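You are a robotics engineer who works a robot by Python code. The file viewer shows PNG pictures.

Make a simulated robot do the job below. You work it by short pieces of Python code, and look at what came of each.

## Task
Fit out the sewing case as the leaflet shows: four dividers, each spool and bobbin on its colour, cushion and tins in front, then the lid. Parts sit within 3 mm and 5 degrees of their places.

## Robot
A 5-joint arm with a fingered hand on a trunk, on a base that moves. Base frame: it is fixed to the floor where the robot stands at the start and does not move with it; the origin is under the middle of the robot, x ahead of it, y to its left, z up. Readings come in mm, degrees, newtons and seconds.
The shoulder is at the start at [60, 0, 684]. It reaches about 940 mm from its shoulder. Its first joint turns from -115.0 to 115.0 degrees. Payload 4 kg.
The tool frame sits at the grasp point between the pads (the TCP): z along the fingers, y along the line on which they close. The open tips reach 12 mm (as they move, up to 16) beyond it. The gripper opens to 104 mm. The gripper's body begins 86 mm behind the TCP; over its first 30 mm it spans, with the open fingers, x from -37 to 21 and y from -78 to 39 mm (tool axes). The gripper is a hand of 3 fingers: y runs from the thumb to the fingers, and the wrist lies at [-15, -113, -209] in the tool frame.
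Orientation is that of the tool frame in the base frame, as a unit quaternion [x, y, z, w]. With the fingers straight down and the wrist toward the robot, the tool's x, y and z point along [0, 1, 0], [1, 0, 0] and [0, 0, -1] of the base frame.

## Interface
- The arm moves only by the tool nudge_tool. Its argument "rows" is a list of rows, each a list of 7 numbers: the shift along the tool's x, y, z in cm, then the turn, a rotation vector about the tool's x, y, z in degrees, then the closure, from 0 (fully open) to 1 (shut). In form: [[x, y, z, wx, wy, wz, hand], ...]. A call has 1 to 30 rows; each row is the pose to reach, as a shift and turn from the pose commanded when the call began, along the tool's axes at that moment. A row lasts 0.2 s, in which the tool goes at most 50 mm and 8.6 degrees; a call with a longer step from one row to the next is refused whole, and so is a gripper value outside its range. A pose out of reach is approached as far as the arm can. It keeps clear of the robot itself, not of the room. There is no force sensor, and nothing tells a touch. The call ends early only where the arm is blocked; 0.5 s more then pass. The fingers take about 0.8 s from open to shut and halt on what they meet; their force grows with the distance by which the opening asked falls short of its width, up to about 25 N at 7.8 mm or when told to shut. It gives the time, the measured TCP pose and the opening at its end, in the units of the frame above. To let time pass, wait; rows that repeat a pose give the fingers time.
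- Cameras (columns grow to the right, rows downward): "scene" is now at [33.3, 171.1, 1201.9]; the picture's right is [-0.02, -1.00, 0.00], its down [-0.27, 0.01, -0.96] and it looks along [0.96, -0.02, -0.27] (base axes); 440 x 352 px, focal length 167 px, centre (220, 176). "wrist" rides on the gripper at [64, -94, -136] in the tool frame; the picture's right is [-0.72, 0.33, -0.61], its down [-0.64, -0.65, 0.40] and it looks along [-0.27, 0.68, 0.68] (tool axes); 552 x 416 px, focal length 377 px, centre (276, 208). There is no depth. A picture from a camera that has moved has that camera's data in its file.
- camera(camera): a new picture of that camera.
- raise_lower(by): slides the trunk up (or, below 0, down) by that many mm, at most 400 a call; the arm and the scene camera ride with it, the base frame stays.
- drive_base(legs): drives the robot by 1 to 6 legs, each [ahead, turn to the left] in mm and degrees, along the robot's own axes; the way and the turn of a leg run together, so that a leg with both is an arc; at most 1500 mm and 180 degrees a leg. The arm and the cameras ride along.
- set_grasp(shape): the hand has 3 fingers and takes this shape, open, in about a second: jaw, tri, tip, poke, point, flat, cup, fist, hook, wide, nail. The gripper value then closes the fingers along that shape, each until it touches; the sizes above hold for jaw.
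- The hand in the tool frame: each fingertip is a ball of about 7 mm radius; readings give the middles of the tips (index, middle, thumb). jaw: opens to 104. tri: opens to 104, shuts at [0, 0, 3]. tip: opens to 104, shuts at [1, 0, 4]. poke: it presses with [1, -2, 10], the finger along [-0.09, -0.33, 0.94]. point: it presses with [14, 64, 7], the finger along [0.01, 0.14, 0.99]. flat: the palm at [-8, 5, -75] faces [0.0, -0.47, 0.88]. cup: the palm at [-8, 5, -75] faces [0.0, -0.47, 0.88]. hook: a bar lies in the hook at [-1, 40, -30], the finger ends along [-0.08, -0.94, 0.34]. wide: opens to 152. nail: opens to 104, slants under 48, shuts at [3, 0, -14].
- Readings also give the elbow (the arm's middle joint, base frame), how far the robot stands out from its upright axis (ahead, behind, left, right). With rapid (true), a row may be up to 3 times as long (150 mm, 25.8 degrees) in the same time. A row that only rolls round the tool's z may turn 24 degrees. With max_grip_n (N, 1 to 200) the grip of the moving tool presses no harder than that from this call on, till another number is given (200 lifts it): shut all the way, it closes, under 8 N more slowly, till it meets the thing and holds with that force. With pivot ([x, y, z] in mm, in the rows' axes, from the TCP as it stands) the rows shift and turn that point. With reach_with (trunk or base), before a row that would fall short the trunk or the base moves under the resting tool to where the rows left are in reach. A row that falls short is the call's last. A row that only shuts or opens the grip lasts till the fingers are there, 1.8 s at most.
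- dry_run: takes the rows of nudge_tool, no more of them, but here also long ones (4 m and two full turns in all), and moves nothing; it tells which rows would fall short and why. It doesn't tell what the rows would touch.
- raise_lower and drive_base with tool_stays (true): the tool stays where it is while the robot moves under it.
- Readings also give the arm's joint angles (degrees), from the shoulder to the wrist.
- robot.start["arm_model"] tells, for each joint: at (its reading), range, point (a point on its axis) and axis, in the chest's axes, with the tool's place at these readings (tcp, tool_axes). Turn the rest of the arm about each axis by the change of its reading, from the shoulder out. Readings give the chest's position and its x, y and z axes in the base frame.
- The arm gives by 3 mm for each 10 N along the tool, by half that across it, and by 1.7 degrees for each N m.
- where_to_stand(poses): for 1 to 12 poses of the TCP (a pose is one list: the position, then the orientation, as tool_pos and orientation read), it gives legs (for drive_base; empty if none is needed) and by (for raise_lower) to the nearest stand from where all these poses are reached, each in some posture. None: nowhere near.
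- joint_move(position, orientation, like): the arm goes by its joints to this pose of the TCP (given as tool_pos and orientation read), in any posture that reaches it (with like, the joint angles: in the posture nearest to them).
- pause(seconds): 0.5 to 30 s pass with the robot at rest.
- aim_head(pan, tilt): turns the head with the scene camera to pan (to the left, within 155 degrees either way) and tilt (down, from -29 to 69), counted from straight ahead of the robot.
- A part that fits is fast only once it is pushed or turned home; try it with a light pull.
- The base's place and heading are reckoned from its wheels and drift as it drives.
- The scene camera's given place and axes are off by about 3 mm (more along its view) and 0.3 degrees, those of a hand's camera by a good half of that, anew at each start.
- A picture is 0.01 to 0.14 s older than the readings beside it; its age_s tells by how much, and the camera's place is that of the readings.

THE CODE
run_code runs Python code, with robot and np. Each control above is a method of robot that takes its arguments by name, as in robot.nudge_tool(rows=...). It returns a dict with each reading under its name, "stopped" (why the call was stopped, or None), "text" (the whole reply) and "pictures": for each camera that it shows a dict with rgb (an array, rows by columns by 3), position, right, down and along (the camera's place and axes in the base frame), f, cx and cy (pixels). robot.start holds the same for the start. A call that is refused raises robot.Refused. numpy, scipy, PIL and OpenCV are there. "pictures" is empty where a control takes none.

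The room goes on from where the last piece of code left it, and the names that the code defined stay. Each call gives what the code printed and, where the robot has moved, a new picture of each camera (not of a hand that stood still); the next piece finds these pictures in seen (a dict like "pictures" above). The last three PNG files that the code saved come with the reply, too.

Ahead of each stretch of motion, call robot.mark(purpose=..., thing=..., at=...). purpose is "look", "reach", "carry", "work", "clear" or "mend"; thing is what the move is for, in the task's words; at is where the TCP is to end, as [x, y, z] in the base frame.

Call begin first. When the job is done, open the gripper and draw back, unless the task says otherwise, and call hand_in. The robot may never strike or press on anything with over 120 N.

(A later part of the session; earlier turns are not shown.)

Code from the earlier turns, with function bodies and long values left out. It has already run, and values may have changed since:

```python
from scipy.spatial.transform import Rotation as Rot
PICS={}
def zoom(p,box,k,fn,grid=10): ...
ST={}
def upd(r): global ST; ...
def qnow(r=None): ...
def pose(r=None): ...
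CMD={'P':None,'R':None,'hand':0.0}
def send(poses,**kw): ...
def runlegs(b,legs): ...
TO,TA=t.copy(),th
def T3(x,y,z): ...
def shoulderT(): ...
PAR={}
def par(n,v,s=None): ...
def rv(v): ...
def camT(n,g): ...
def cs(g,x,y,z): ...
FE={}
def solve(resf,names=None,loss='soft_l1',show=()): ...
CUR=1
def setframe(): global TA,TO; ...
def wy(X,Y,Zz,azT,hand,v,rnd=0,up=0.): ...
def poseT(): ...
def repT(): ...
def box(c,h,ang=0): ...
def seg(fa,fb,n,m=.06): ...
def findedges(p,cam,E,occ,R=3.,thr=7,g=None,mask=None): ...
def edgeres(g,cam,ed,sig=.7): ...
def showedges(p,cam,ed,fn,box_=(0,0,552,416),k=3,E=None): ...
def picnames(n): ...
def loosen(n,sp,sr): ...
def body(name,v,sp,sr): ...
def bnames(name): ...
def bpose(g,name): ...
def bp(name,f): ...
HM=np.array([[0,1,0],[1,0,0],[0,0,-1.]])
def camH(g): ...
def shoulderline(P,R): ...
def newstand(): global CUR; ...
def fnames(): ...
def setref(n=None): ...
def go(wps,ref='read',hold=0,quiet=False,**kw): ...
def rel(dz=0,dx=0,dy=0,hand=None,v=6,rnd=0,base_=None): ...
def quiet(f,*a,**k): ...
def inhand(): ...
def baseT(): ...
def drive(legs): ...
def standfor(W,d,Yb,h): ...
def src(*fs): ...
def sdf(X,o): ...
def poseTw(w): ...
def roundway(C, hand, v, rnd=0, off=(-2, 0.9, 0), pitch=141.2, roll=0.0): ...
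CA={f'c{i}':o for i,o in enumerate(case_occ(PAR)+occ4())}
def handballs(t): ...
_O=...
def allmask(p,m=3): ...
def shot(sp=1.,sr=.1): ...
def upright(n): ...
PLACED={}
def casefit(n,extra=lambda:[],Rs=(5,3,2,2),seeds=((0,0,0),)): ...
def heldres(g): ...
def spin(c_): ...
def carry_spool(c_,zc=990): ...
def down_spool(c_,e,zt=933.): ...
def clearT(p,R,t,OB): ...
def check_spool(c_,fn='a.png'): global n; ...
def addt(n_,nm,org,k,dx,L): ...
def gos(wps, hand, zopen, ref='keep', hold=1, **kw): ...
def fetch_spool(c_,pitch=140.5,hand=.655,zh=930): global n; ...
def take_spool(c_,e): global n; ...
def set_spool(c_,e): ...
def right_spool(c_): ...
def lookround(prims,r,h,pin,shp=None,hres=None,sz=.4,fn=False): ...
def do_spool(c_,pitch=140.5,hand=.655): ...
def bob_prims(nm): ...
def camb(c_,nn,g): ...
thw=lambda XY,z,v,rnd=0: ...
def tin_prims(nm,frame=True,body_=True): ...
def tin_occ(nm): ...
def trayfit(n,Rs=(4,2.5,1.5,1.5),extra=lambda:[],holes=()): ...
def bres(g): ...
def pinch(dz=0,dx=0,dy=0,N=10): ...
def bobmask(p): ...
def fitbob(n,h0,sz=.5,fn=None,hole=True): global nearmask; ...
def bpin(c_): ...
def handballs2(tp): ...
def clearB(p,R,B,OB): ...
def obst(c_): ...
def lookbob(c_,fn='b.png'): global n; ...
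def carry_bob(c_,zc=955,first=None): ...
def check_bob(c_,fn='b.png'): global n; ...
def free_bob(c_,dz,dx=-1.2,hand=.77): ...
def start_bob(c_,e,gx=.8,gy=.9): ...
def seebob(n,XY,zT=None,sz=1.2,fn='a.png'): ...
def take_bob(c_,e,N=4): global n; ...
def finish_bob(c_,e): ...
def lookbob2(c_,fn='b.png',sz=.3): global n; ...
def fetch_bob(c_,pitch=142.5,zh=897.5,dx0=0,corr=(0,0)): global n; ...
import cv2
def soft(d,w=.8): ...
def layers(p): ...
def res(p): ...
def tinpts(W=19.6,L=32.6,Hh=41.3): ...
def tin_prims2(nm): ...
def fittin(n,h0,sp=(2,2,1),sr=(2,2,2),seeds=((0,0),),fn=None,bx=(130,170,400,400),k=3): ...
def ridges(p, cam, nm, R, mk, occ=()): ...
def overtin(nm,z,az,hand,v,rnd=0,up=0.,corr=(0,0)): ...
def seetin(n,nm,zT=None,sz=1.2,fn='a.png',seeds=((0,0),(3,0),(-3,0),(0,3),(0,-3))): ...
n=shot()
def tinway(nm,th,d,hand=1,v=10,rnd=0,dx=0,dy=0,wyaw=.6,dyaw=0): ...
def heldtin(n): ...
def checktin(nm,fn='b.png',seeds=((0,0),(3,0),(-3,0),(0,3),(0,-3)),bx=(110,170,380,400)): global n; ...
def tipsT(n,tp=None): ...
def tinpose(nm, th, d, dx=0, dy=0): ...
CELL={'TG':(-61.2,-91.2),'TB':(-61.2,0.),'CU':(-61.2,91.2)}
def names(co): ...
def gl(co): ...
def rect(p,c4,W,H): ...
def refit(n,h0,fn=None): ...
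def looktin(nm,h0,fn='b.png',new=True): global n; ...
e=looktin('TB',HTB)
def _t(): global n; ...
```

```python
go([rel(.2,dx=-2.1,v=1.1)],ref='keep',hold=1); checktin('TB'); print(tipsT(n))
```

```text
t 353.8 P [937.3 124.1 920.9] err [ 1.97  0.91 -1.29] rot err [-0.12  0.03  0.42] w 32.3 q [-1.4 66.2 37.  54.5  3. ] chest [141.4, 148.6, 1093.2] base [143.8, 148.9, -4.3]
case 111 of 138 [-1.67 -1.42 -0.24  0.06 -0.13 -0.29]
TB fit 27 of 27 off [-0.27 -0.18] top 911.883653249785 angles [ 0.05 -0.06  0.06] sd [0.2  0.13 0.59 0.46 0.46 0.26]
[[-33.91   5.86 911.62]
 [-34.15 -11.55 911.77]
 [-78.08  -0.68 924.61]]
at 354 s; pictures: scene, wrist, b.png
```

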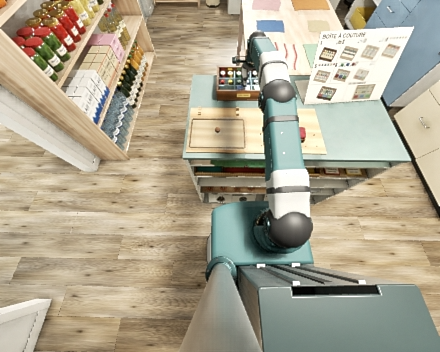

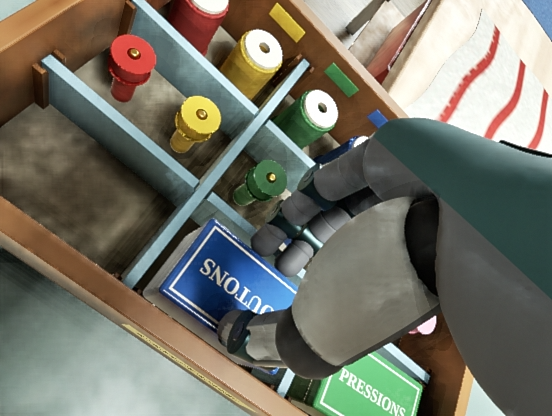

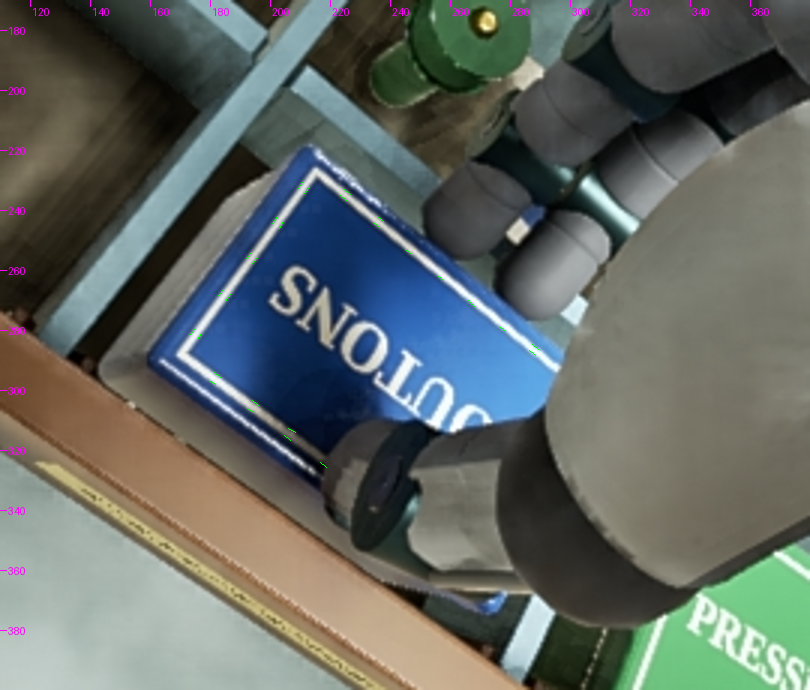

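```python
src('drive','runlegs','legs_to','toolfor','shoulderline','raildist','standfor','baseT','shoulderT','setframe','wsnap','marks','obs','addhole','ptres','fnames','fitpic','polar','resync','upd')
print(CUR,baseT(),shoulderT(),{k:ST[k] for k in ST if 'stands' in k or 'out' in k or 'head' in k}, list(FE)[:80])
```

```text
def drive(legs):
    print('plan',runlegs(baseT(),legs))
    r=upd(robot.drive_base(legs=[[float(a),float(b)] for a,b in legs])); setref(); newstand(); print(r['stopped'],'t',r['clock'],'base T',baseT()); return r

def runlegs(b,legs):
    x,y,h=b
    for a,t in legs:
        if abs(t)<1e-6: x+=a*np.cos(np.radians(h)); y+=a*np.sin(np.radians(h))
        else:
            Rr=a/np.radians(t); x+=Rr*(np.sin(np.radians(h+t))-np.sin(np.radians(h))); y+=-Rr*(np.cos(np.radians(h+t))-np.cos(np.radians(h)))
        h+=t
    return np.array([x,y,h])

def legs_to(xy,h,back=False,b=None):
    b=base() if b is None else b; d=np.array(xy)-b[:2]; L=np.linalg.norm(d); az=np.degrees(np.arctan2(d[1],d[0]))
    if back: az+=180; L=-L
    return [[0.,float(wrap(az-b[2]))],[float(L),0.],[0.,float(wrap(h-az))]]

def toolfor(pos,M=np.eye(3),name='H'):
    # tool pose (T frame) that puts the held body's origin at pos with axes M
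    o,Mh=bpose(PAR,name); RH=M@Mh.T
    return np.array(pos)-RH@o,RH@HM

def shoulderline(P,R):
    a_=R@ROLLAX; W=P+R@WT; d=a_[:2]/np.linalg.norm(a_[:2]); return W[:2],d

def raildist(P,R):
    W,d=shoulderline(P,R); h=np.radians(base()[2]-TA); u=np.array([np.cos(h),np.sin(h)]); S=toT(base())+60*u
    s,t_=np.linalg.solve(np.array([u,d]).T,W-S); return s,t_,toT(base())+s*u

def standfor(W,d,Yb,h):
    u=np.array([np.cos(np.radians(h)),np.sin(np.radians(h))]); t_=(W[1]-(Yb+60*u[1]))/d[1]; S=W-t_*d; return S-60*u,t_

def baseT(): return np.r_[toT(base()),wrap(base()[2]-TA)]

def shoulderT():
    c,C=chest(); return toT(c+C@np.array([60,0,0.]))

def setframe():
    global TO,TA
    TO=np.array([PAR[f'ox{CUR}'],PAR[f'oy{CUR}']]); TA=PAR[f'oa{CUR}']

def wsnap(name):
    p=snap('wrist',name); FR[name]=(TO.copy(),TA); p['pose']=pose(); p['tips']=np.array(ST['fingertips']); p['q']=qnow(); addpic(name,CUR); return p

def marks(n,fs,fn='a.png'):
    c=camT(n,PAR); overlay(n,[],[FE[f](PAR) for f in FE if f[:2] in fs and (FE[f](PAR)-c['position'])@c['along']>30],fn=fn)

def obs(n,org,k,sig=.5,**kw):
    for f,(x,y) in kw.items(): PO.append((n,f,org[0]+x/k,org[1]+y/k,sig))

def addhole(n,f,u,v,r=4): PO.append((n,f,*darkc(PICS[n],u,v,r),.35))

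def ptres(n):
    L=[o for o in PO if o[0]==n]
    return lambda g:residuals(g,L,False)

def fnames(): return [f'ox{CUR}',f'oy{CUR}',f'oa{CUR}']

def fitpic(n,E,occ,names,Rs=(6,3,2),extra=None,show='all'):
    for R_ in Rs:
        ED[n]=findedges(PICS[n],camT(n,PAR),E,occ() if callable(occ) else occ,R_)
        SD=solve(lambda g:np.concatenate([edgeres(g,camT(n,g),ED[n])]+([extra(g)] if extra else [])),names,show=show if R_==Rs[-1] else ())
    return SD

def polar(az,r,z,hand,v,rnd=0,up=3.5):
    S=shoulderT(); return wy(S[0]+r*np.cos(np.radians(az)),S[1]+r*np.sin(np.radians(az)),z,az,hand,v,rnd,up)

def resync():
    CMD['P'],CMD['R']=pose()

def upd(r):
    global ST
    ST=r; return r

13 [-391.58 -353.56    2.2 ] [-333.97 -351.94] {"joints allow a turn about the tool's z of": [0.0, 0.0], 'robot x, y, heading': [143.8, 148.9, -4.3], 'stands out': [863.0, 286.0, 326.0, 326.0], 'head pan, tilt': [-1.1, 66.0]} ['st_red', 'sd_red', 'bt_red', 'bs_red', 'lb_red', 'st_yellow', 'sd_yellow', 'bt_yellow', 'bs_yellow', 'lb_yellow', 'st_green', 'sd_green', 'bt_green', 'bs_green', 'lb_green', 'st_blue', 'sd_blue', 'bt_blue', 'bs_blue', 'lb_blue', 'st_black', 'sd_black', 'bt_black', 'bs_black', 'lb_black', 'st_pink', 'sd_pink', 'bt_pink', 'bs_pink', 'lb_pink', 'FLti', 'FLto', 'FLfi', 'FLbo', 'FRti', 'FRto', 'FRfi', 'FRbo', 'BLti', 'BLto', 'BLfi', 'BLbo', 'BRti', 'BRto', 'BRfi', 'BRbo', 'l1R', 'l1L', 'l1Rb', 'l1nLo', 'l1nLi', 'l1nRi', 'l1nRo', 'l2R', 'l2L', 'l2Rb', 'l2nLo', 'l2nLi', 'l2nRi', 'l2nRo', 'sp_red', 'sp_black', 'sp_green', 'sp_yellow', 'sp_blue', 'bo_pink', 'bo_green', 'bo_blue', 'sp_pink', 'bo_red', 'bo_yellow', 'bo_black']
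at 354 s; pictures: none, as the robot has not moved
```

```python
def _t():
    global n
    robot.mark(purpose='reach',thing='cushion',at=T3(PAR['CUx'],PAR['CUy'],905).tolist())
    setref(n)
    gos([rel(2,dx=2,v=5,rnd=1),rel(16,dx=3,v=16),rel(50,dx=0,v=28,rnd=25),(T3(PAR['CUx']+5,PAR['CUy']+10,985),143,0,.27,48,0)],.27,940,hold=0); repT()
    legs=[[0,-92.2],[98,0]]; print('plan',runlegs(baseT(),legs))
    r=upd(robot.drive_base(legs=legs,tool_stays=True)); setref(); newstand(); print(r['stopped'],'t',r['clock'],'base T',baseT(),shoulderT()); print(r['text']); repT(); print(qnow())
_t()
```

```text
t 356.8 P [627.2 -95.2 988.4] err [ 1.24 -0.27  3.4 ] rot err [-0.14 -0.21  0.11] w 73.6 q [ 26.5  10.2 124.6   8.    0. ] chest [141.3, 148.6, 1093.2] base [143.8, 148.9, -4.3]
  T: [ 116.34 -541.38  988.4 ] closing az -24.52 up 0.26 tilt -0.01 w 73.6
plan [-391.58 -451.56  -90.  ]
None t 358.5 base T [-397.36 -352.3    -3.5 ] [-334.03 -357.66]
clock: 358.5
tool_pos: [627.4, -94.0, 988.6]
orientation: [0.87, 0.493, 0.002, 0.001]
width: 73.6
shape: jaw
fingertips: [[6.0, 44.8, 4.0], [-10.4, 45.3, 3.8], [0.6, -45.7, 3.4]]
joint angles: [20.6, 10.0, 0.0, 125.0, 0.0, 7.9, 0.4]
elbow: [281.1, 89.6, 1419.9]
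trunk travel left (down, up): [-606.0, 384.0]
robot x, y, heading: [138.2, 150.8, -10.0]
stands out: [588.0, 286.0, 326.0, 326.0]
chest position: [141.4, 148.6, 1093.2]
chest axes: [[0.9852, -0.1715, 0.0], [0.1715, 0.9852, -0.0001], [0.0, 0.0001, 1.0]]
head pan, tilt: [-1.1, 66.0]
cut short: leg 1
  T: [ 116.41 -540.17  988.6 ] closing az -24.42 up 0.21 tilt 0.14 w 73.6
[ 20.6  10.  125.    7.9   0.4]
at 359 s; pictures: scene, wrist
```

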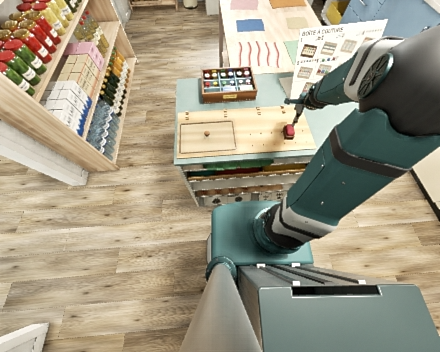

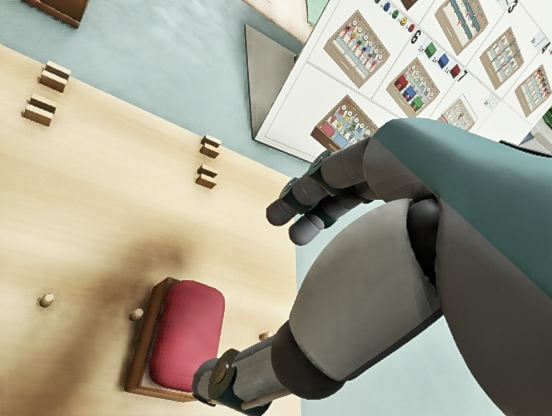

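```python
for k_,v_,s_ in (('cuH',24.5,1.),('puL',23.5,2),('puW',11,2),('puZ',7.5,2),('puR',7.5,2)): par(k_,v_,s_)
par('cuL',32.7,.6); par('cuW',20.2,.6)
def cylsil(nm,fa,fb,out,k,m=.05):
    t=np.linspace(m,1-m,k)[:,None]
    def f(g,c):
        o,M=bpose(g,nm); A,B=o+M@np.array(fa(g)),o+M@np.array(fb(g)); T=(B-A)/np.linalg.norm(B-A); d=A-c['position']; d=d-T*(d@T); D=np.linalg.norm(d); d/=D
        e=np.cross(T,d); e*=np.sign(e@(M@np.array(out,float))); s=g['puR']/D; nn=e*np.sqrt(1-s*s)-d*s
        return A+(B-A)*t+g['puR']*nn,np.tile(T,(k,1))
    return f
def cu_prims(nm,cam,pad=True):
    E={}; S=lambda f1,f2,k,m=.08:seg(bp(nm,f1),bp(nm,f2),k,m); o,M=bpose(PAR,nm); c=M.T@(cam['position']-o)
    for s in (1,-1):
        E[f'tl{s}']=S(lambda g,s=s:(-g['cuL'],s*(g['cuW']-.4),-.4),lambda g,s=s:(g['cuL'],s*(g['cuW']-.4),-.4),9)
        E[f'ts{s}']=S(lambda g,s=s:(s*(g['cuL']-.4),-g['cuW'],-.4),lambda g,s=s:(s*(g['cuL']-.4),g['cuW'],-.4),6)
        if s*c[1]>PAR['cuW']+3: E[f'bl{s}']=S(lambda g,s=s:(-g['cuL'],s*(g['cuW']-.4),-g['cuH']+.4),lambda g,s=s:(g['cuL'],s*(g['cuW']-.4),-g['cuH']+.4),9)
        if s*c[0]>PAR['cuL']+3: E[f'bs{s}']=S(lambda g,s=s:(s*(g['cuL']-.4),-g['cuW'],-g['cuH']+.4),lambda g,s=s:(s*(g['cuL']-.4),g['cuW'],-g['cuH']+.4),6)
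        for s2 in (1,-1):
            if (s*c[0]>PAR['cuL']+3)!=(s2*c[1]>PAR['cuW']+3): E[f'v{s}{s2}']=S(lambda g,s=s,s2=s2:(s*(g['cuL']-.4),s2*(g['cuW']-.4),-g['cuH']),lambda g,s=s,s2=s2:(s*(g['cuL']-.4),s2*(g['cuW']-.4),0),4,.15)
        if pad:
            if s*c[1]<PAR['puW']: E[f'pl{s}']=cylsil(nm,lambda g,s=s:(-g['puL'],s*g['puW'],g['puZ']),lambda g,s=s:(g['puL'],s*g['puW'],g['puZ']),(0,s,.3),9)
            if s*c[0]<PAR['puL']: E[f'ps{s}']=cylsil(nm,lambda g,s=s:(s*g['puL'],-g['puW'],g['puZ']),lambda g,s=s:(s*g['puL'],g['puW'],g['puZ']),(s,0,.3),5)
    return E
def cu_occ(nm):
    o,M=bpose(PAR,nm); g_=PAR
    return [box(o-M[:,2]*g_['cuH']/2,(g_['cuL']-1,g_['cuW']-1,g_['cuH']/2-.6),M),box(o+M[:,2]*g_['puZ'],(g_['puL']+g_['puR']*.5,g_['puW']+g_['puR']*.5,g_['puR']*.5),M),box(o+M[:,2]*g_['puZ'],(g_['puL']+g_['puR']*.9,g_['puW']+g_['puR']*.9,.5),M)]
def _t():
    global n
    n=shot(2,.15); ns=['p47','p48','wA','w3',n]; body('CU',[PAR[k] for k in bnames('CU')],(1,1,1),(.01,.01,1)); keep=dict(PAR)
    for m in ns[:2]: loosen(m,1,.1)
    for R_ in (5,3,2,2):
        eds={m:findedges(PICS[m],camT(m,PAR),cu_prims('CU',camT(m,PAR)),cu_occ('CU'),R_,thr=6,mask=allmask(PICS[m],3) if m[0]=='p' else None) for m in ns}
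        SD=solve(lambda g:np.concatenate([edgeres(g,camT(m,g),eds[m]) for m in ns]),['CUx','CUy','CUz','CUc','cuL','cuW','cuH','puL','puW','puZ','puR']+picnames(n)+picnames('p47')+picnames('p48'),show=['CUx','CUy','CUz','CUc','cuL','cuW','cuH','puL','puW','puZ','puR'])
    showedges(PICS['p47'],camT('p47',PAR),eds['p47'],'a.png',(0,140,180,340),5); showedges(PICS[n],camT(n,PAR),eds[n],'b.png',(100,260,260,416),6); print([round(PAR[k],2) for k in picnames(n)])
_t()
```

```text
n 270 rms 2.01 | CUx=109.75(0.11) CUy=-551.50(0.12) CUz=895.04(0.64) CUc=-6.25(0.11) cuL=33.85(0.12) cuW=20.61(0.09) cuH=26.77(0.40) puL=24.11(1.12) puW=10.91(1.09) puZ=5.78(0.66) puR=8.51(1.15)
n 278 rms 1.3 | CUx=109.70(0.11) CUy=-551.53(0.12) CUz=895.15(0.64) CUc=-6.41(0.11) cuL=33.89(0.11) cuW=20.66(0.09) cuH=27.26(0.37) puL=24.25(1.11) puW=11.06(1.09) puZ=5.40(0.64) puR=8.38(1.14)
n 268 rms 0.98 | CUx=109.75(0.11) CUy=-551.48(0.12) CUz=895.61(0.65) CUc=-6.30(0.11) cuL=33.71(0.12) cuW=20.69(0.09) cuH=28.35(0.37) puL=24.22(1.11) puW=10.99(1.09) puZ=5.09(0.66) puR=8.43(1.14)
n 270 rms 0.97 | CUx=109.78(0.11) CUy=-551.46(0.12) CUz=895.79(0.64) CUc=-6.32(0.11) cuL=33.64(0.12) cuW=20.71(0.09) cuH=28.76(0.36) puL=24.21(1.11) puW=11.00(1.09) puZ=4.88(0.66) puR=8.43(1.14)
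[-1.34, -0.89, -1.44, -0.04, 0.13, -0.13]
at 359 s; pictures: a.png, b.png
```

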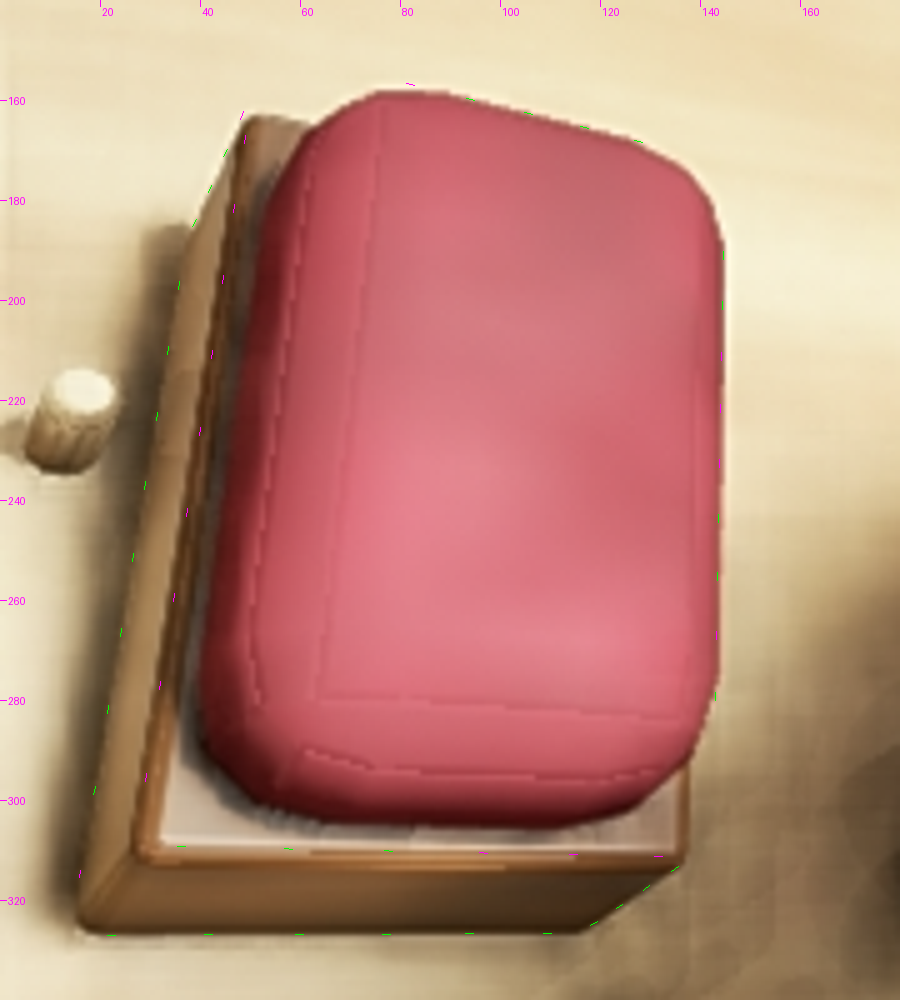

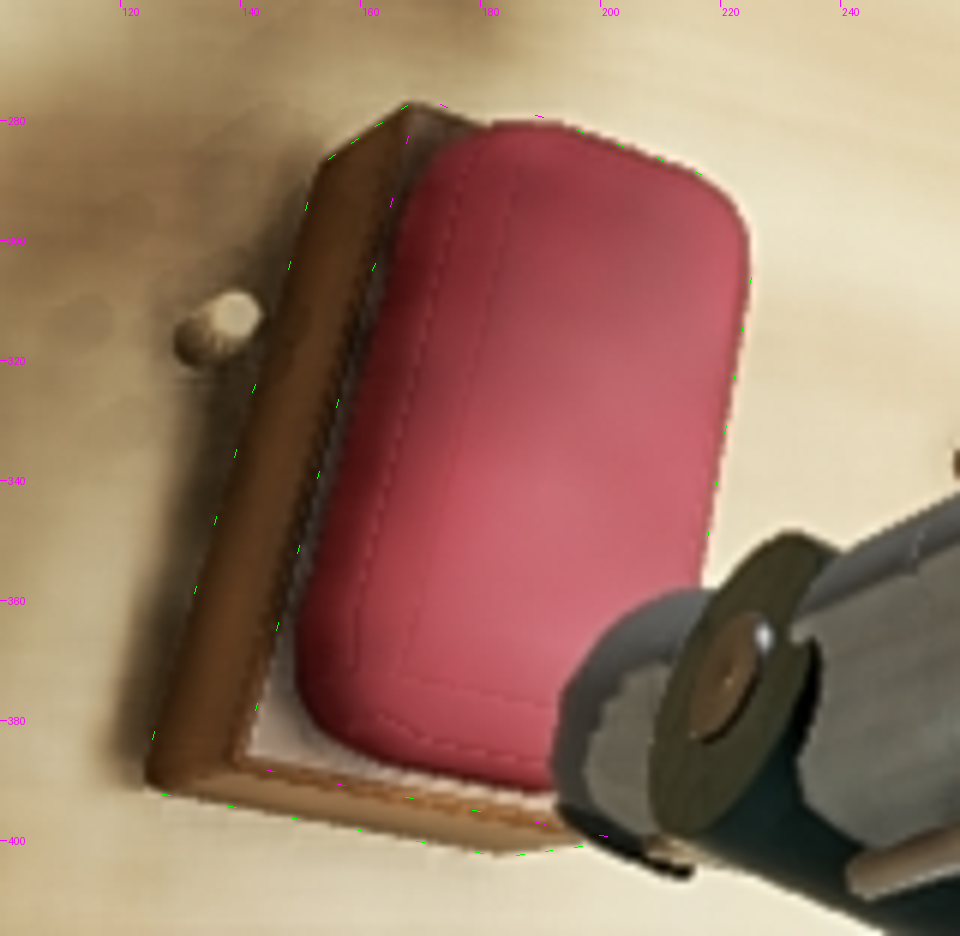

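```python
par('cuB',1.3,.5)
def cu_prims(nm,cam,pad=True):
    E={}; S=lambda f1,f2,k,m=.08:seg(bp(nm,f1),bp(nm,f2),k,m); o,M=bpose(PAR,nm); c=M.T@(cam['position']-o)
    for s in (1,-1):
        if s*c[1]>0: E[f'tl{s}']=S(lambda g,s=s:(-g['cuL'],s*(g['cuW']-g['cuB']),0),lambda g,s=s:(g['cuL']*.3,s*(g['cuW']-g['cuB']),0),6)
        if s*c[0]>0: E[f'ts{s}']=S(lambda g,s=s:(s*(g['cuL']-g['cuB']),-g['cuW'],0),lambda g,s=s:(s*(g['cuL']-g['cuB']),g['cuW'],0),6)
        if s*c[1]>PAR['cuW']+3: E[f'bl{s}']=S(lambda g,s=s:(-g['cuL'],s*(g['cuW']-.2),-g['cuH']+.7),lambda g,s=s:(g['cuL'],s*(g['cuW']-.2),-g['cuH']+.7),9)
        if s*c[0]>PAR['cuL']+3: E[f'bs{s}']=S(lambda g,s=s:(s*(g['cuL']-.2),-g['cuW'],-g['cuH']+.7),lambda g,s=s:(s*(g['cuL']-.2),g['cuW'],-g['cuH']+.7),6)
        for s2 in (1,-1):
            if (s*c[0]>PAR['cuL']+3)!=(s2*c[1]>PAR['cuW']+3): E[f'v{s}{s2}']=S(lambda g,s=s,s2=s2:(s*(g['cuL']-.4),s2*(g['cuW']-.4),-g['cuH']),lambda g,s=s,s2=s2:(s*(g['cuL']-.4),s2*(g['cuW']-.4),0),4,.15)
        if pad:
            if s*c[1]<PAR['puW']: E[f'pl{s}']=cylsil(nm,lambda g,s=s:(-g['puL'],s*g['puW'],g['puZ']),lambda g,s=s:(g['puL'],s*g['puW'],g['puZ']),(0,s,.3),9,.12)
            if s*c[0]<PAR['puL']: E[f'ps{s}']=cylsil(nm,lambda g,s=s:(s*g['puL'],-g['puW'],g['puZ']),lambda g,s=s:(s*g['puL'],g['puW'],g['puZ']),(s,0,.3),5,.15)
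    return E
def _t():
    ns=['p47','p48','wA','w3',n]; body('CU',[109.9,-551.4,895,0,0,-6.3],(1,1,2),(.01,.01,1)); PAR['cuH']=25.5; PAR['cuL']=33.2; PAR['cuW']=20.3; N_=['CUx','CUy','CUz','CUc','cuL','cuW','cuH','cuB','puL','puW','puZ','puR']
    for R_ in (4,3,2,1.5):
        eds={m:findedges(PICS[m],camT(m,PAR),cu_prims('CU',camT(m,PAR)),cu_occ('CU'),R_,thr=6,mask=allmask(PICS[m],3) if m[0]=='p' else None) for m in ns}
        SD=solve(lambda g:np.concatenate([edgeres(g,camT(m,g),eds[m]) for m in ns]+[[(g['CUz']-g['cuH']-869.5)/.2]]*9),N_+picnames(n)+picnames('p47')+picnames('p48'),show=N_)
    showedges(PICS['p47'],camT('p47',PAR),eds['p47'],'a.png',(0,140,180,340),4); showedges(PICS[n],camT(n,PAR),eds[n],'b.png',(100,260,260,416),5); print([round(PAR[k],2) for k in picnames(n)],[round(PAR[k],2) for k in picnames('p47')])
_t()
```

```text
n 230 rms 1.56 | CUx=109.70(0.14) CUy=-551.07(0.15) CUz=896.15(0.60) CUc=-6.35(0.13) cuL=33.66(0.16) cuW=20.22(0.12) cuH=26.65(0.59) cuB=1.30(0.14) puL=23.95(1.12) puW=11.03(1.09) puZ=4.60(0.82) puR=8.63(1.15)
n 239 rms 1.17 | CUx=109.55(0.14) CUy=-550.99(0.15) CUz=896.23(0.52) CUc=-6.39(0.12) cuL=33.64(0.15) cuW=20.14(0.12) cuH=26.72(0.52) cuB=1.16(0.12) puL=23.94(1.12) puW=11.08(1.09) puZ=4.78(0.78) puR=8.61(1.15)
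n 235 rms 0.88 | CUx=109.47(0.14) CUy=-550.98(0.15) CUz=896.03(0.51) CUc=-6.35(0.12) cuL=33.56(0.15) cuW=20.19(0.12) cuH=26.53(0.51) cuB=1.10(0.12) puL=23.92(1.12) puW=11.04(1.09) puZ=5.17(0.77) puR=8.61(1.15)
n 230 rms 0.67 | CUx=109.46(0.14) CUy=-551.00(0.15) CUz=895.89(0.51) CUc=-6.30(0.12) cuL=33.54(0.15) cuW=20.21(0.12) cuH=26.39(0.51) cuB=1.03(0.12) puL=23.86(1.12) puW=10.95(1.09) puZ=5.45(0.77) puR=8.66(1.15)
[-2.28, -1.77, -2.31, -0.05, 0.04, 0.02] [0.1, -0.23, -2.97, -0.01, 0.03, -0.06]
at 359 s; pictures: a.png, b.png
```

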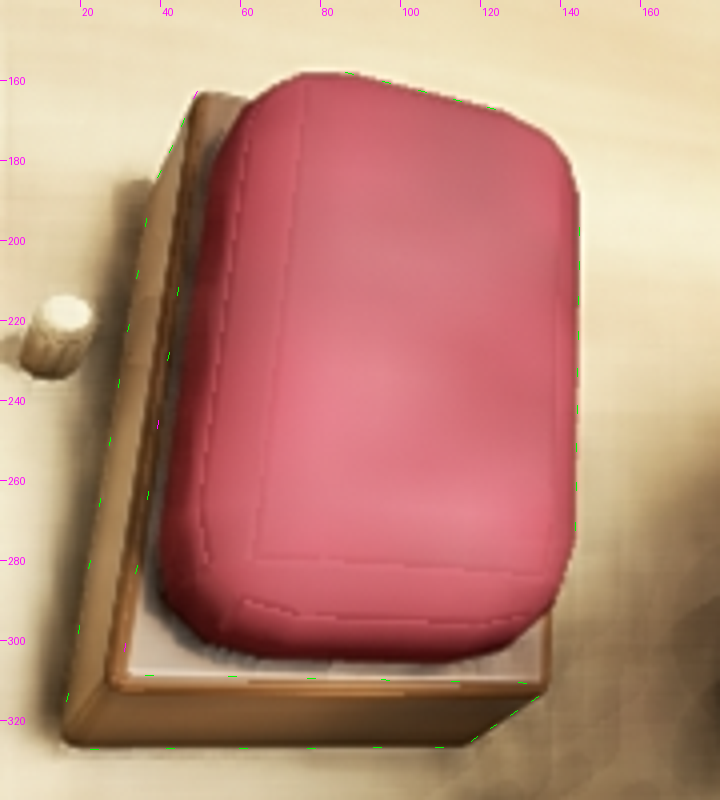

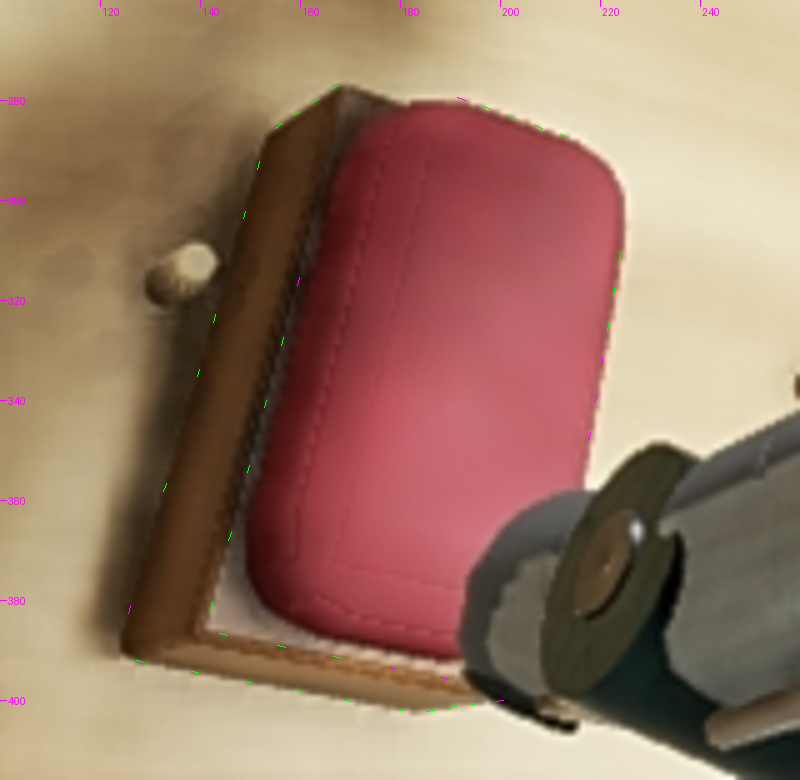

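```python
for k_ in ('cuL','cuW','cuH','cuB','puL','puW','puZ','puR'): par(k_,PAR[k_],.1)
CUC=np.array([0,0,20-PAR['cuH']])   # the middle of the cushion in its own axes
def cupts():
    P=[]
    for z in np.linspace(-PAR['cuH'],14,15):
        for x in np.linspace(-33.6,33.6,9): P+=[(x,20.3,z),(x,-20.3,z)]
        for y in np.linspace(-20.3,20.3,5): P+=[(33.6,y,z),(-33.6,y,z)]
    return np.array(P)
def cupose(th,d,dx=0,dy=0,yaw=0):
    M=rv([0,0,PAR['ca']-90+yaw])@rv([0,th,0]); return cs(PAR,CELL['CU'][0]+dx,CELL['CU'][1]+dy,PAR['zf']+20+d)-M@CUC,M
GC=np.array([-1.3,-.2,3.5])    # tool point between the tips that is to meet the pad's middle
def overcu(zb,az,hand,v,rnd=0,corr=(0,0)):
    C=np.array([PAR['CUx']+corr[0],PAR['CUy']+corr[1],zb]); P=C.copy()
    for _ in range(3):
        w=wy(*P,az,hand,v,rnd); R=poseTw(w)[1]; P=C-R@GC
    return w
def _t():
    OB=dict(CA); OB.update(PLACED)
    for az in (-6.3,-9):
        w=overcu(903.8,az,.27,10); p,R,q=poseTw(w); print('pick',p,q,'tips z',(p+np.array([[6,41,4],[-11,41,4],[0,-41,3]])@R.T)[:,2])
        RH=R@HM.T; o,M=bpose(PAR,'CU'); oh=RH.T@(o-p); Mh=RH.T@M
        for th in (0,8,12,15,18):
            row=[]
            for d in (17,19,21,23,26,30):
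                o,M=cupose(th,d); RH=M@Mh.T; p=o-RH@oh; R=RH@HM; X=o+cupts()@M.T; ct=min(sdf(X,ob).min() for ob in OB.values())
                row.append('d%d c %.1f f %.1f/%.1f th %.1f'%(d,ct,clearB(p,R,handballs(40)[:20],OB)[0][0],clearB(p,R,handballs(43)[:20],OB)[0][0],clearB(p,R,handballs(43)[20:],OB)[0][0]))
            W,dd=shoulderline(p,R); print(th,' | '.join(row),standfor(W,dd,400,180),np.degrees(np.arctan2(dd[1],dd[0])).round(1))
_t()
```

```text
pick [ 109.88 -548.96  906.9 ] [ 20.06  19.99 129.19  -8.21 -21.64] tips z [901.62 905.57 903.98]
0 d17 c 5.7 f 8.5/8.1 th -6.6 | d19 c 5.7 f 10.4/10.1 th -6.6 | d21 c 5.7 f 12.4/11.9 th -6.2 | d23 c 5.7 f 13.1/13.1 th -4.5 | d26 c 5.7 f 13.9/13.9 th -1.5 | d30 c 5.7 f 15.6/15.6 th 2.4 (array([637.33, 400.  ]), np.float64(551.4109785158637)) -107.1
8 d17 c 4.3 f 2.6/2.0 th -3.1 | d19 c 4.3 f 4.6/4.0 th -1.7 | d21 c 4.3 f 6.5/6.0 th 0.0 | d23 c 4.3 f 8.5/8.0 th 1.9 | d26 c 4.3 f 11.5/10.2 th 4.7 | d30 c 6.5 f 13.4/12.9 th 8.6 (array([684.52, 400.  ]), np.float64(589.801367204891)) -110.8
12 d17 c 4.0 f -0.3/-1.1 th -0.1 | d19 c 4.0 f 1.6/0.9 th 1.5 | d21 c 4.0 f 3.6/2.9 th 3.2 | d23 c 4.0 f 5.6/4.9 th 5.0 | d26 c 5.2 f 8.6/7.6 th 7.8 | d30 c 6.7 f 12.5/10.5 th 11.6 (array([719.75, 400.  ]), np.float64(614.70474862039)) -113.5
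15 d17 c 3.9 f -2.5/-3.5 th 2.2 | d19 c 3.9 f -0.6/-1.5 th 3.8 | d21 c 3.9 f 1.4/0.5 th 5.6 | d23 c 4.6 f 3.4/2.5 th 7.3 | d26 c 6.1 f 6.4/5.5 th 10.1 | d30 c 6.1 f 10.3/8.5 th 13.9 (array([754.59, 400.  ]), np.float64(637.9345083825506)) -116.0
18 d17 c 3.9 f -4.5/-5.8 th 4.6 | d19 c 3.9 f -2.7/-3.8 th 6.2 | d21 c 4.6 f -0.8/-1.8 th 7.9 | d23 c 5.6 f 1.2/0.2 th 9.7 | d26 c 5.6 f 4.2/3.2 th 12.4 | d30 c 5.6 f 8.1/6.5 th 16.2 (array([800.29, 400.  ]), np.float64(667.601629077224)) -119.2
pick [ 109.96 -549.09  906.97] [ 20.32  20.05 128.79  -7.3  -18.51] tips z [901.87 905.23 904.03]
0 d17 c 5.7 f 8.6/8.4 th -6.6 | d19 c 5.7 f 10.6/10.4 th -6.6 | d21 c 5.7 f 10.9/10.7 th -6.2 | d23 c 5.7 f 11.2/11.0 th -4.4 | d26 c 5.7 f 12.0/11.8 th -1.5 | d30 c 5.7 f 13.7/13.6 th 2.5 (array([638., 400.]), np.float64(553.1267696825404)) -107.4
8 d17 c 4.3 f 2.7/2.2 th -3.1 | d19 c 4.3 f 4.7/4.2 th -1.6 | d21 c 4.3 f 6.7/6.2 th 0.1 | d23 c 4.3 f 8.7/8.1 th 1.9 | d26 c 4.3 f 10.8/10.1 th 4.7 | d30 c 6.5 f 11.5/11.2 th 8.6 (array([687.08, 400.  ]), np.float64(592.4380270692769)) -111.2
12 d17 c 4.0 f -0.2/-1.0 th -0.1 | d19 c 4.0 f 1.7/1.0 th 1.5 | d21 c 4.0 f 3.7/3.0 th 3.2 | d23 c 4.0 f 5.7/5.0 th 5.0 | d26 c 5.2 f 8.7/7.5 th 7.8 | d30 c 6.7 f 10.9/10.4 th 11.6 (array([723.98, 400.  ]), np.float64(618.2369113837196)) -114.0
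15 d17 c 3.9 f -2.4/-3.3 th 2.3 | d19 c 3.9 f -0.5/-1.3 th 3.9 | d21 c 3.9 f 1.5/0.7 th 5.6 | d23 c 4.6 f 3.5/2.7 th 7.4 | d26 c 6.1 f 6.5/5.5 th 10.1 | d30 c 6.1 f 10.5/8.4 th 13.9 (array([760.68, 400.  ]), np.float64(642.5603226164255)) -116.6
18 d17 c 3.9 f -4.6/-5.7 th 4.6 | d19 c 3.9 f -2.7/-3.7 th 6.3 | d21 c 4.6 f -0.7/-1.7 th 7.9 | d23 c 5.6 f 1.3/0.3 th 9.7 | d26 c 5.6 f 4.3/3.2 th 12.4 | d30 c 5.6 f 8.3/6.4 th 16.2 (array([809.17, 400.  ]), np.float64(674.0075264607651)) -119.9
at 359 s; pictures: none, as the robot has not moved
```

```python
def arc(az0,az1,r0,r1,z0,z1,hand,v=46,step=14.,pitch=143):
    S=shoulderT(); k=max(2,int(abs(az1-az0)/step)); W=[]
    for s in np.linspace(0,1,k+1)[1:]:
        a=np.radians(az0+(az1-az0)*s); r=r0+(r1-r0)*s; W.append((T3(S[0]+r*np.cos(a),S[1]+r*np.sin(a),z0+(z1-z0)*s),pitch,0,hand,v,60))
    return W
def azr():
    d=poseT()[0][:2]-shoulderT(); return np.degrees(np.arctan2(d[1],d[0])),np.linalg.norm(d)
def _t():
    b=baseT(); robot.mark(purpose='reach',thing='cushion',at=T3(PAR['CUx'],PAR['CUy'],905).tolist())
    drive([[0,-90-b[2]],[b[1]+452,0]]); print(shoulderT(),azr(),qnow())
    a0,r0=azr(); d=np.array([PAR['CUx'],PAR['CUy']])-shoulderT(); a1=np.degrees(np.arctan2(d[1],d[0])); w=roundway((PAR['CUx'],PAR['CUy'],935),.27,20,off=GC,pitch=143)
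    go(arc(a0,a1,r0,np.linalg.norm(d),988,975,.27)[:-1]+[roundway((PAR['CUx'],PAR['CUy'],970),.27,45,30,off=GC,pitch=143),w],hold=1); repT()
_t()
```

```text
plan [-397.36 -452.    -90.  ]
None t 363.6 base T [-387.58 -456.67  -87.5 ]
[-388.29 -517.9 ] (np.float64(-106.28158903359618), np.float64(486.4896478370011)) [ 20.6  10.  124.9   7.9   0.4]
t 368.6 P [ 621.1 -104.2  938.6] err [ 1.37 -1.45  0.1 ] rot err [-0.17  0.19 -0.03] w 73.6 q [-81.8  17.8 124.2   1.2  -0.2] chest [133.0, 45.6, 1092.5] base [136.1, 46.1, -94.0]
  T: [ 111.3  -551.01  938.6 ] closing az -5.43 up -0.14 tilt -0.18 w 73.6
at 369 s; pictures: scene, wrist
```

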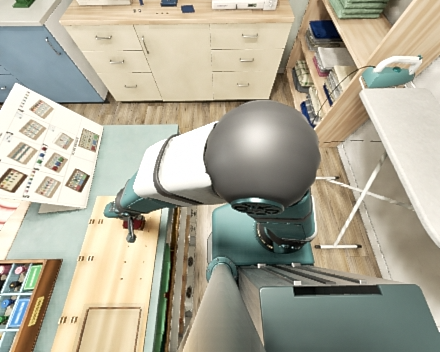

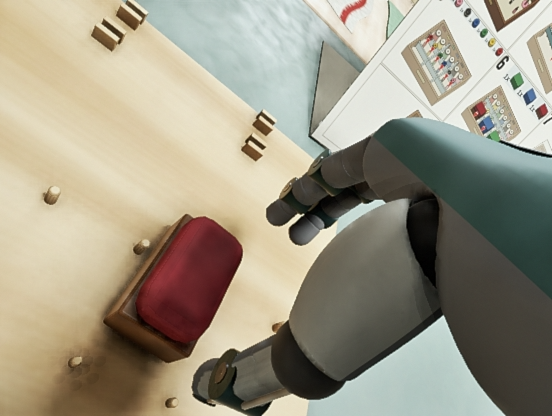

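```python
_O[45.]=[(192,385),(195,369),(208,359),(228,348),(240,350),(272,336),(288,320),(296,285),(310,260),(328,238),(365,208),(552,199),(552,416),(485,416),(440,318),(346,385),(318,402),(280,404),(255,416),(200,402)]
def nearmask(p,m=3):
    t=-p['tips'][2][1]; ks=sorted(_O); i=int(np.clip(np.searchsorted(ks,t),1,len(ks)-1)); a,b=ks[i-1],ks[i]; s=(t-a)/(b-a)
    A_,B_=_O[a],_O[b]
    if len(B_)>len(A_): B_=B_[:4]+B_[5:]
    P=np.array(A_)*(1-s)+np.array(B_)*s; M=np.zeros((416,552),np.uint8); cv2.fillPoly(M,[P.round().astype(np.int32)],1)
    return cv2.dilate(M,np.ones((2*m+1,2*m+1),np.uint8))
def fitcu(n,h0,sp=(2,2,1),sr=(2,2,2),seeds=((0,0),),fn=None,bx=(90,170,360,400),Rs=(6,4,2.5,1.5,1.5)):
    cam=camH(PAR); best=None; mk=allmask(PICS[n],3)
    for sd in seeds:
        body('H',h0,sp,sr); PAR['Hx']+=sd[0]; PAR['Hy']+=sd[1]
        for R_ in Rs:
            ed=findedges(PICS[n],cam,cu_prims('H',cam),cu_occ('H'),R_,thr=6,mask=mk); SD=quiet(solve,lambda g:edgeres(g,cam,ed,.5),bnames('H'))
        r_=edgeres(PAR,cam,ed,.5); sc=(np.abs(r_)<1).sum()
        if best is None or sc>best[0]: best=(sc,inhand(),ed,len(r_),SD)
    PAR.update(zip(bnames('H'),best[1])); print('cushion fit',best[0],'of',best[3],inhand(),'sd',np.array([best[4][k_] for k_ in bnames('H')]))
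    if fn: showedges(PICS[n],cam,best[2],fn,bx,3)
    return best[2]
def _t():
    global n
    n=shot(); a,b=upright(n)
    fitcu(n,[0,0,PAR['CUz']-937,a,b,-1],(10,10,1.5),(.3,.3,4),[(x,y) for x in (-8,-4,0,4,8) for y in (-6,0,6,12,18)],'a.png')
_t()
```

```text
cushion fit 29 of 45 [  3.75  19.56 -41.53  -0.52   0.08   1.48] sd [0.14 0.09 0.3  0.2  0.22 0.16]
at 369 s; pictures: a.png
```

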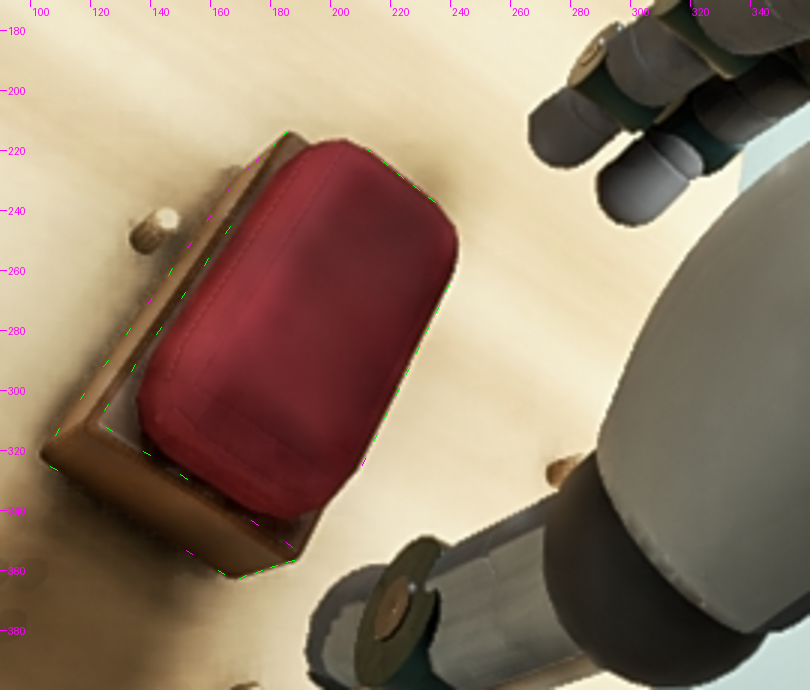

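```python
def frame_from(nm):
    # set the present stand's frame so that the body fitted in the hand's axes lies where nm is known to be
    P,R=pose(); RH=R@HM.T; o,M=bpose(PAR,'H'); ob=P+RH@o; Mb=RH@M; a=np.degrees(np.arctan2(Mb[1,0],Mb[0,0]))-PAR[nm+'c']
    t=ob[:2]-(rv([0,0,a])@np.array([PAR[nm+'x'],PAR[nm+'y'],0]))[:2]
    for k,v in zip(fnames(),[*t,a]): par(k,v,(5,5,.5)[fnames().index(k)])
    setframe(); print('base T',baseT(),'shoulder',shoulderT())
def seecu(n,zT=None,sz=1.2,fn='a.png',seeds=((0,0),(3,0),(-3,0),(0,3),(0,-3))):
    p,R=poseT(); RH=R@HM.T; p[2]=(p[2]+CMD['P'][2])/2-.3 if zT is None else zT
    o,M=bpose(PAR,'CU'); v=RH.T@(o-p); Mh=RH.T@M; c=np.degrees(np.arctan2(Mh[1,0],Mh[0,0])); ab=np.degrees(Rot.from_matrix(rv([0,0,-c])@Mh).as_rotvec())
    fitcu(n,[*v,ab[0],ab[1],c],(3,3,sz),(.3,.3,1.5),seeds,fn,Rs=(4,2.5,1.5,1.5)); return RH@(inhand()[:3]+[0,0,903.8-PAR['CUz']]-HM@GC)
def _t():
    global n,e
    frame_from('CU'); w=overcu(923.5,-6.3,.27,10); print(poseTw(w)[2])
    go([w],hold=1); repT(); n=shot(); e=seecu(n); print('to go',e)
_t()
```

```text
base T [-391.39 -454.95  -89.85] shoulder [-394.24 -515.67]
[-84.16  19.83 123.68  -0.52   0.83]
t 369.8 P [628.3 -83.9 927.2] err [-0.81  0.83  0.19] rot err [-0.11 -0.19 -0.1 ] w 73.6 q [-84.1  19.8 124.   -0.9   0.8] chest [133.1, 46.8, 1093.2] base [136.1, 46.2, -94.0]
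  T: [ 108.93 -548.99  927.2 ] closing az -6.40 up 0.20 tilt 0.43 w 73.6
cushion fit 23 of 35 [  0.02  -1.95 -29.12  -0.95  -0.3    1.13] sd [0.16 0.13 0.3  0.22 0.23 0.18]
to go [  0.23  -0.55 -17.72]
at 370 s; pictures: scene, wrist, a.png
```

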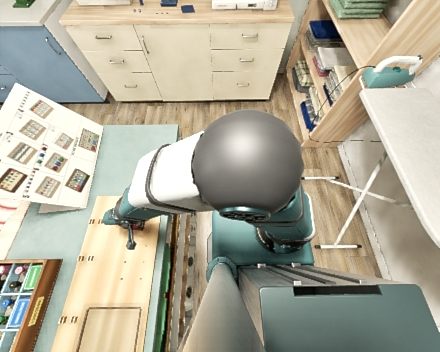

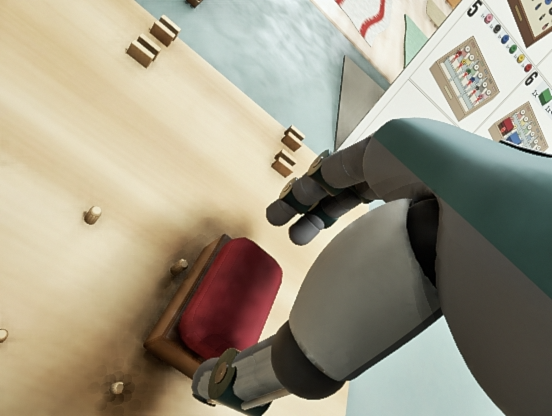

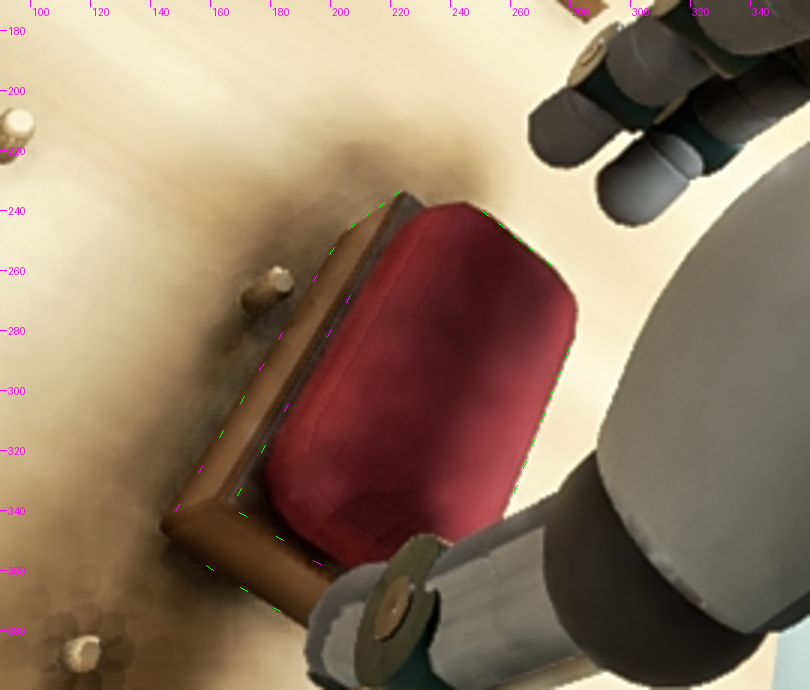

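```python
def _t():
    global n,e
    go([rel(-19.2,dx=0,dy=-.4,v=7)],ref='keep',hold=1); repT(); n=shot(); e=seecu(n,907.5,1.,'b.png'); print('left',e)
    assert np.hypot(*e[:2])<2.6 and abs(e[2])<2.5
    h0=inhand(); pinch(N=10); n=shot(); fitcu(n,h0,(2,2,.7),(1,1,2),fn='a.png',Rs=(4,2.5,1.5,1.5))
_t()
```

```text
t 370.8 P [629.4 -84.8 907.9] err [0.32 0.33 0.09] rot err [-0.11 -0.18  0.08] w 73.6 q [-84.1  22.5 124.1  -3.8   0.8] chest [133.2, 46.7, 1093.2] base [136.1, 46.2, -94.0]
  T: [ 110.09 -549.8   907.9 ] closing az -6.40 up 0.20 tilt 0.43 w 73.6
cushion fit 11 of 19 [ -0.36  -3.19 -11.46  -0.43   0.32  -0.18] sd [0.36 0.25 0.85 0.22 0.26 0.22]
left [-0.37 -1.86 -0.07]
371.9 59.9 [[6.1, 36.1, 4.5], [-11.6, 37.7, 3.3], [0.0, -36.8, 2.8]]
cushion fit 15 of 18 [  2.44  -3.04 -11.16   0.5   -0.21   0.53] sd [0.88 0.22 0.67 0.3  0.91 0.37]
at 372 s; pictures: scene, wrist, b.png, a.png
```

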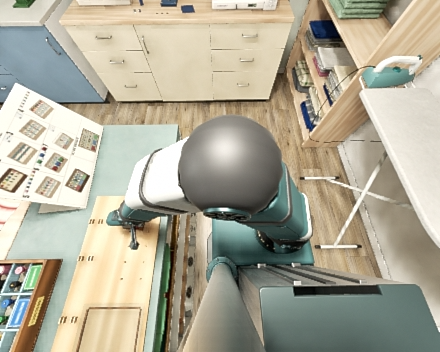

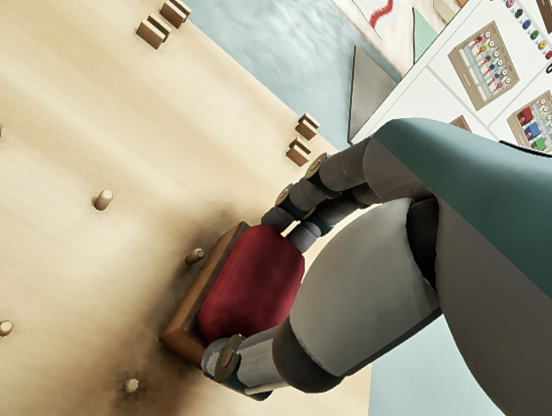

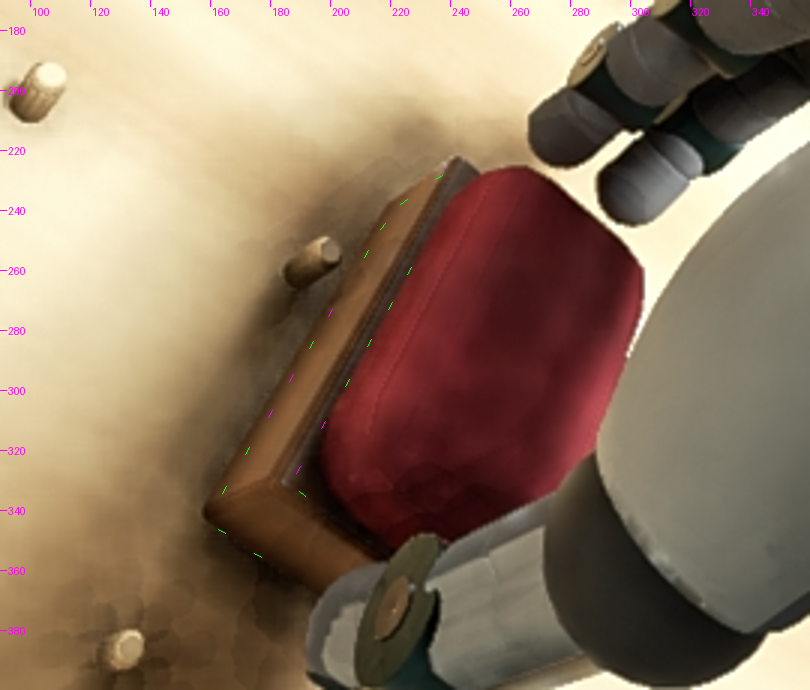

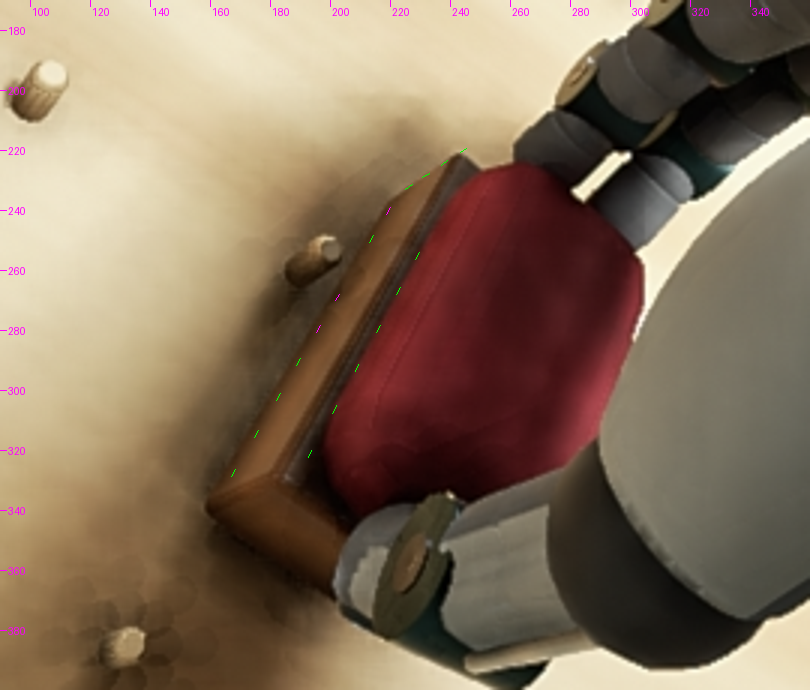

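```python
def _t():
    global n
    robot.mark(purpose='carry',thing='cushion',at=T3(392,-198,930).tolist())
    go([rel(14,v=7),rel(992-CMD['P'][2],v=28)],ref='keep',hold=1); print(ST['fingertips']); n=shot()
    zoom(PICS[n],(140,195,330,385),5,'a.png',10)
_t()
```

```text
t 373.6 P [629.  -85.  991.4] err [-0.08  0.13 -0.6 ] rot err [-0.11 -0.17  0.08] w 59.1 q [-84.1  12.  121.5   9.4   0.8] chest [133.0, 46.8, 1093.2] base [136.1, 46.2, -94.0]
[[6.1, 36.1, 4.5], [-11.6, 37.7, 3.3], [0.0, -36.8, 2.8]]
at 374 s; pictures: scene, wrist, a.png
```

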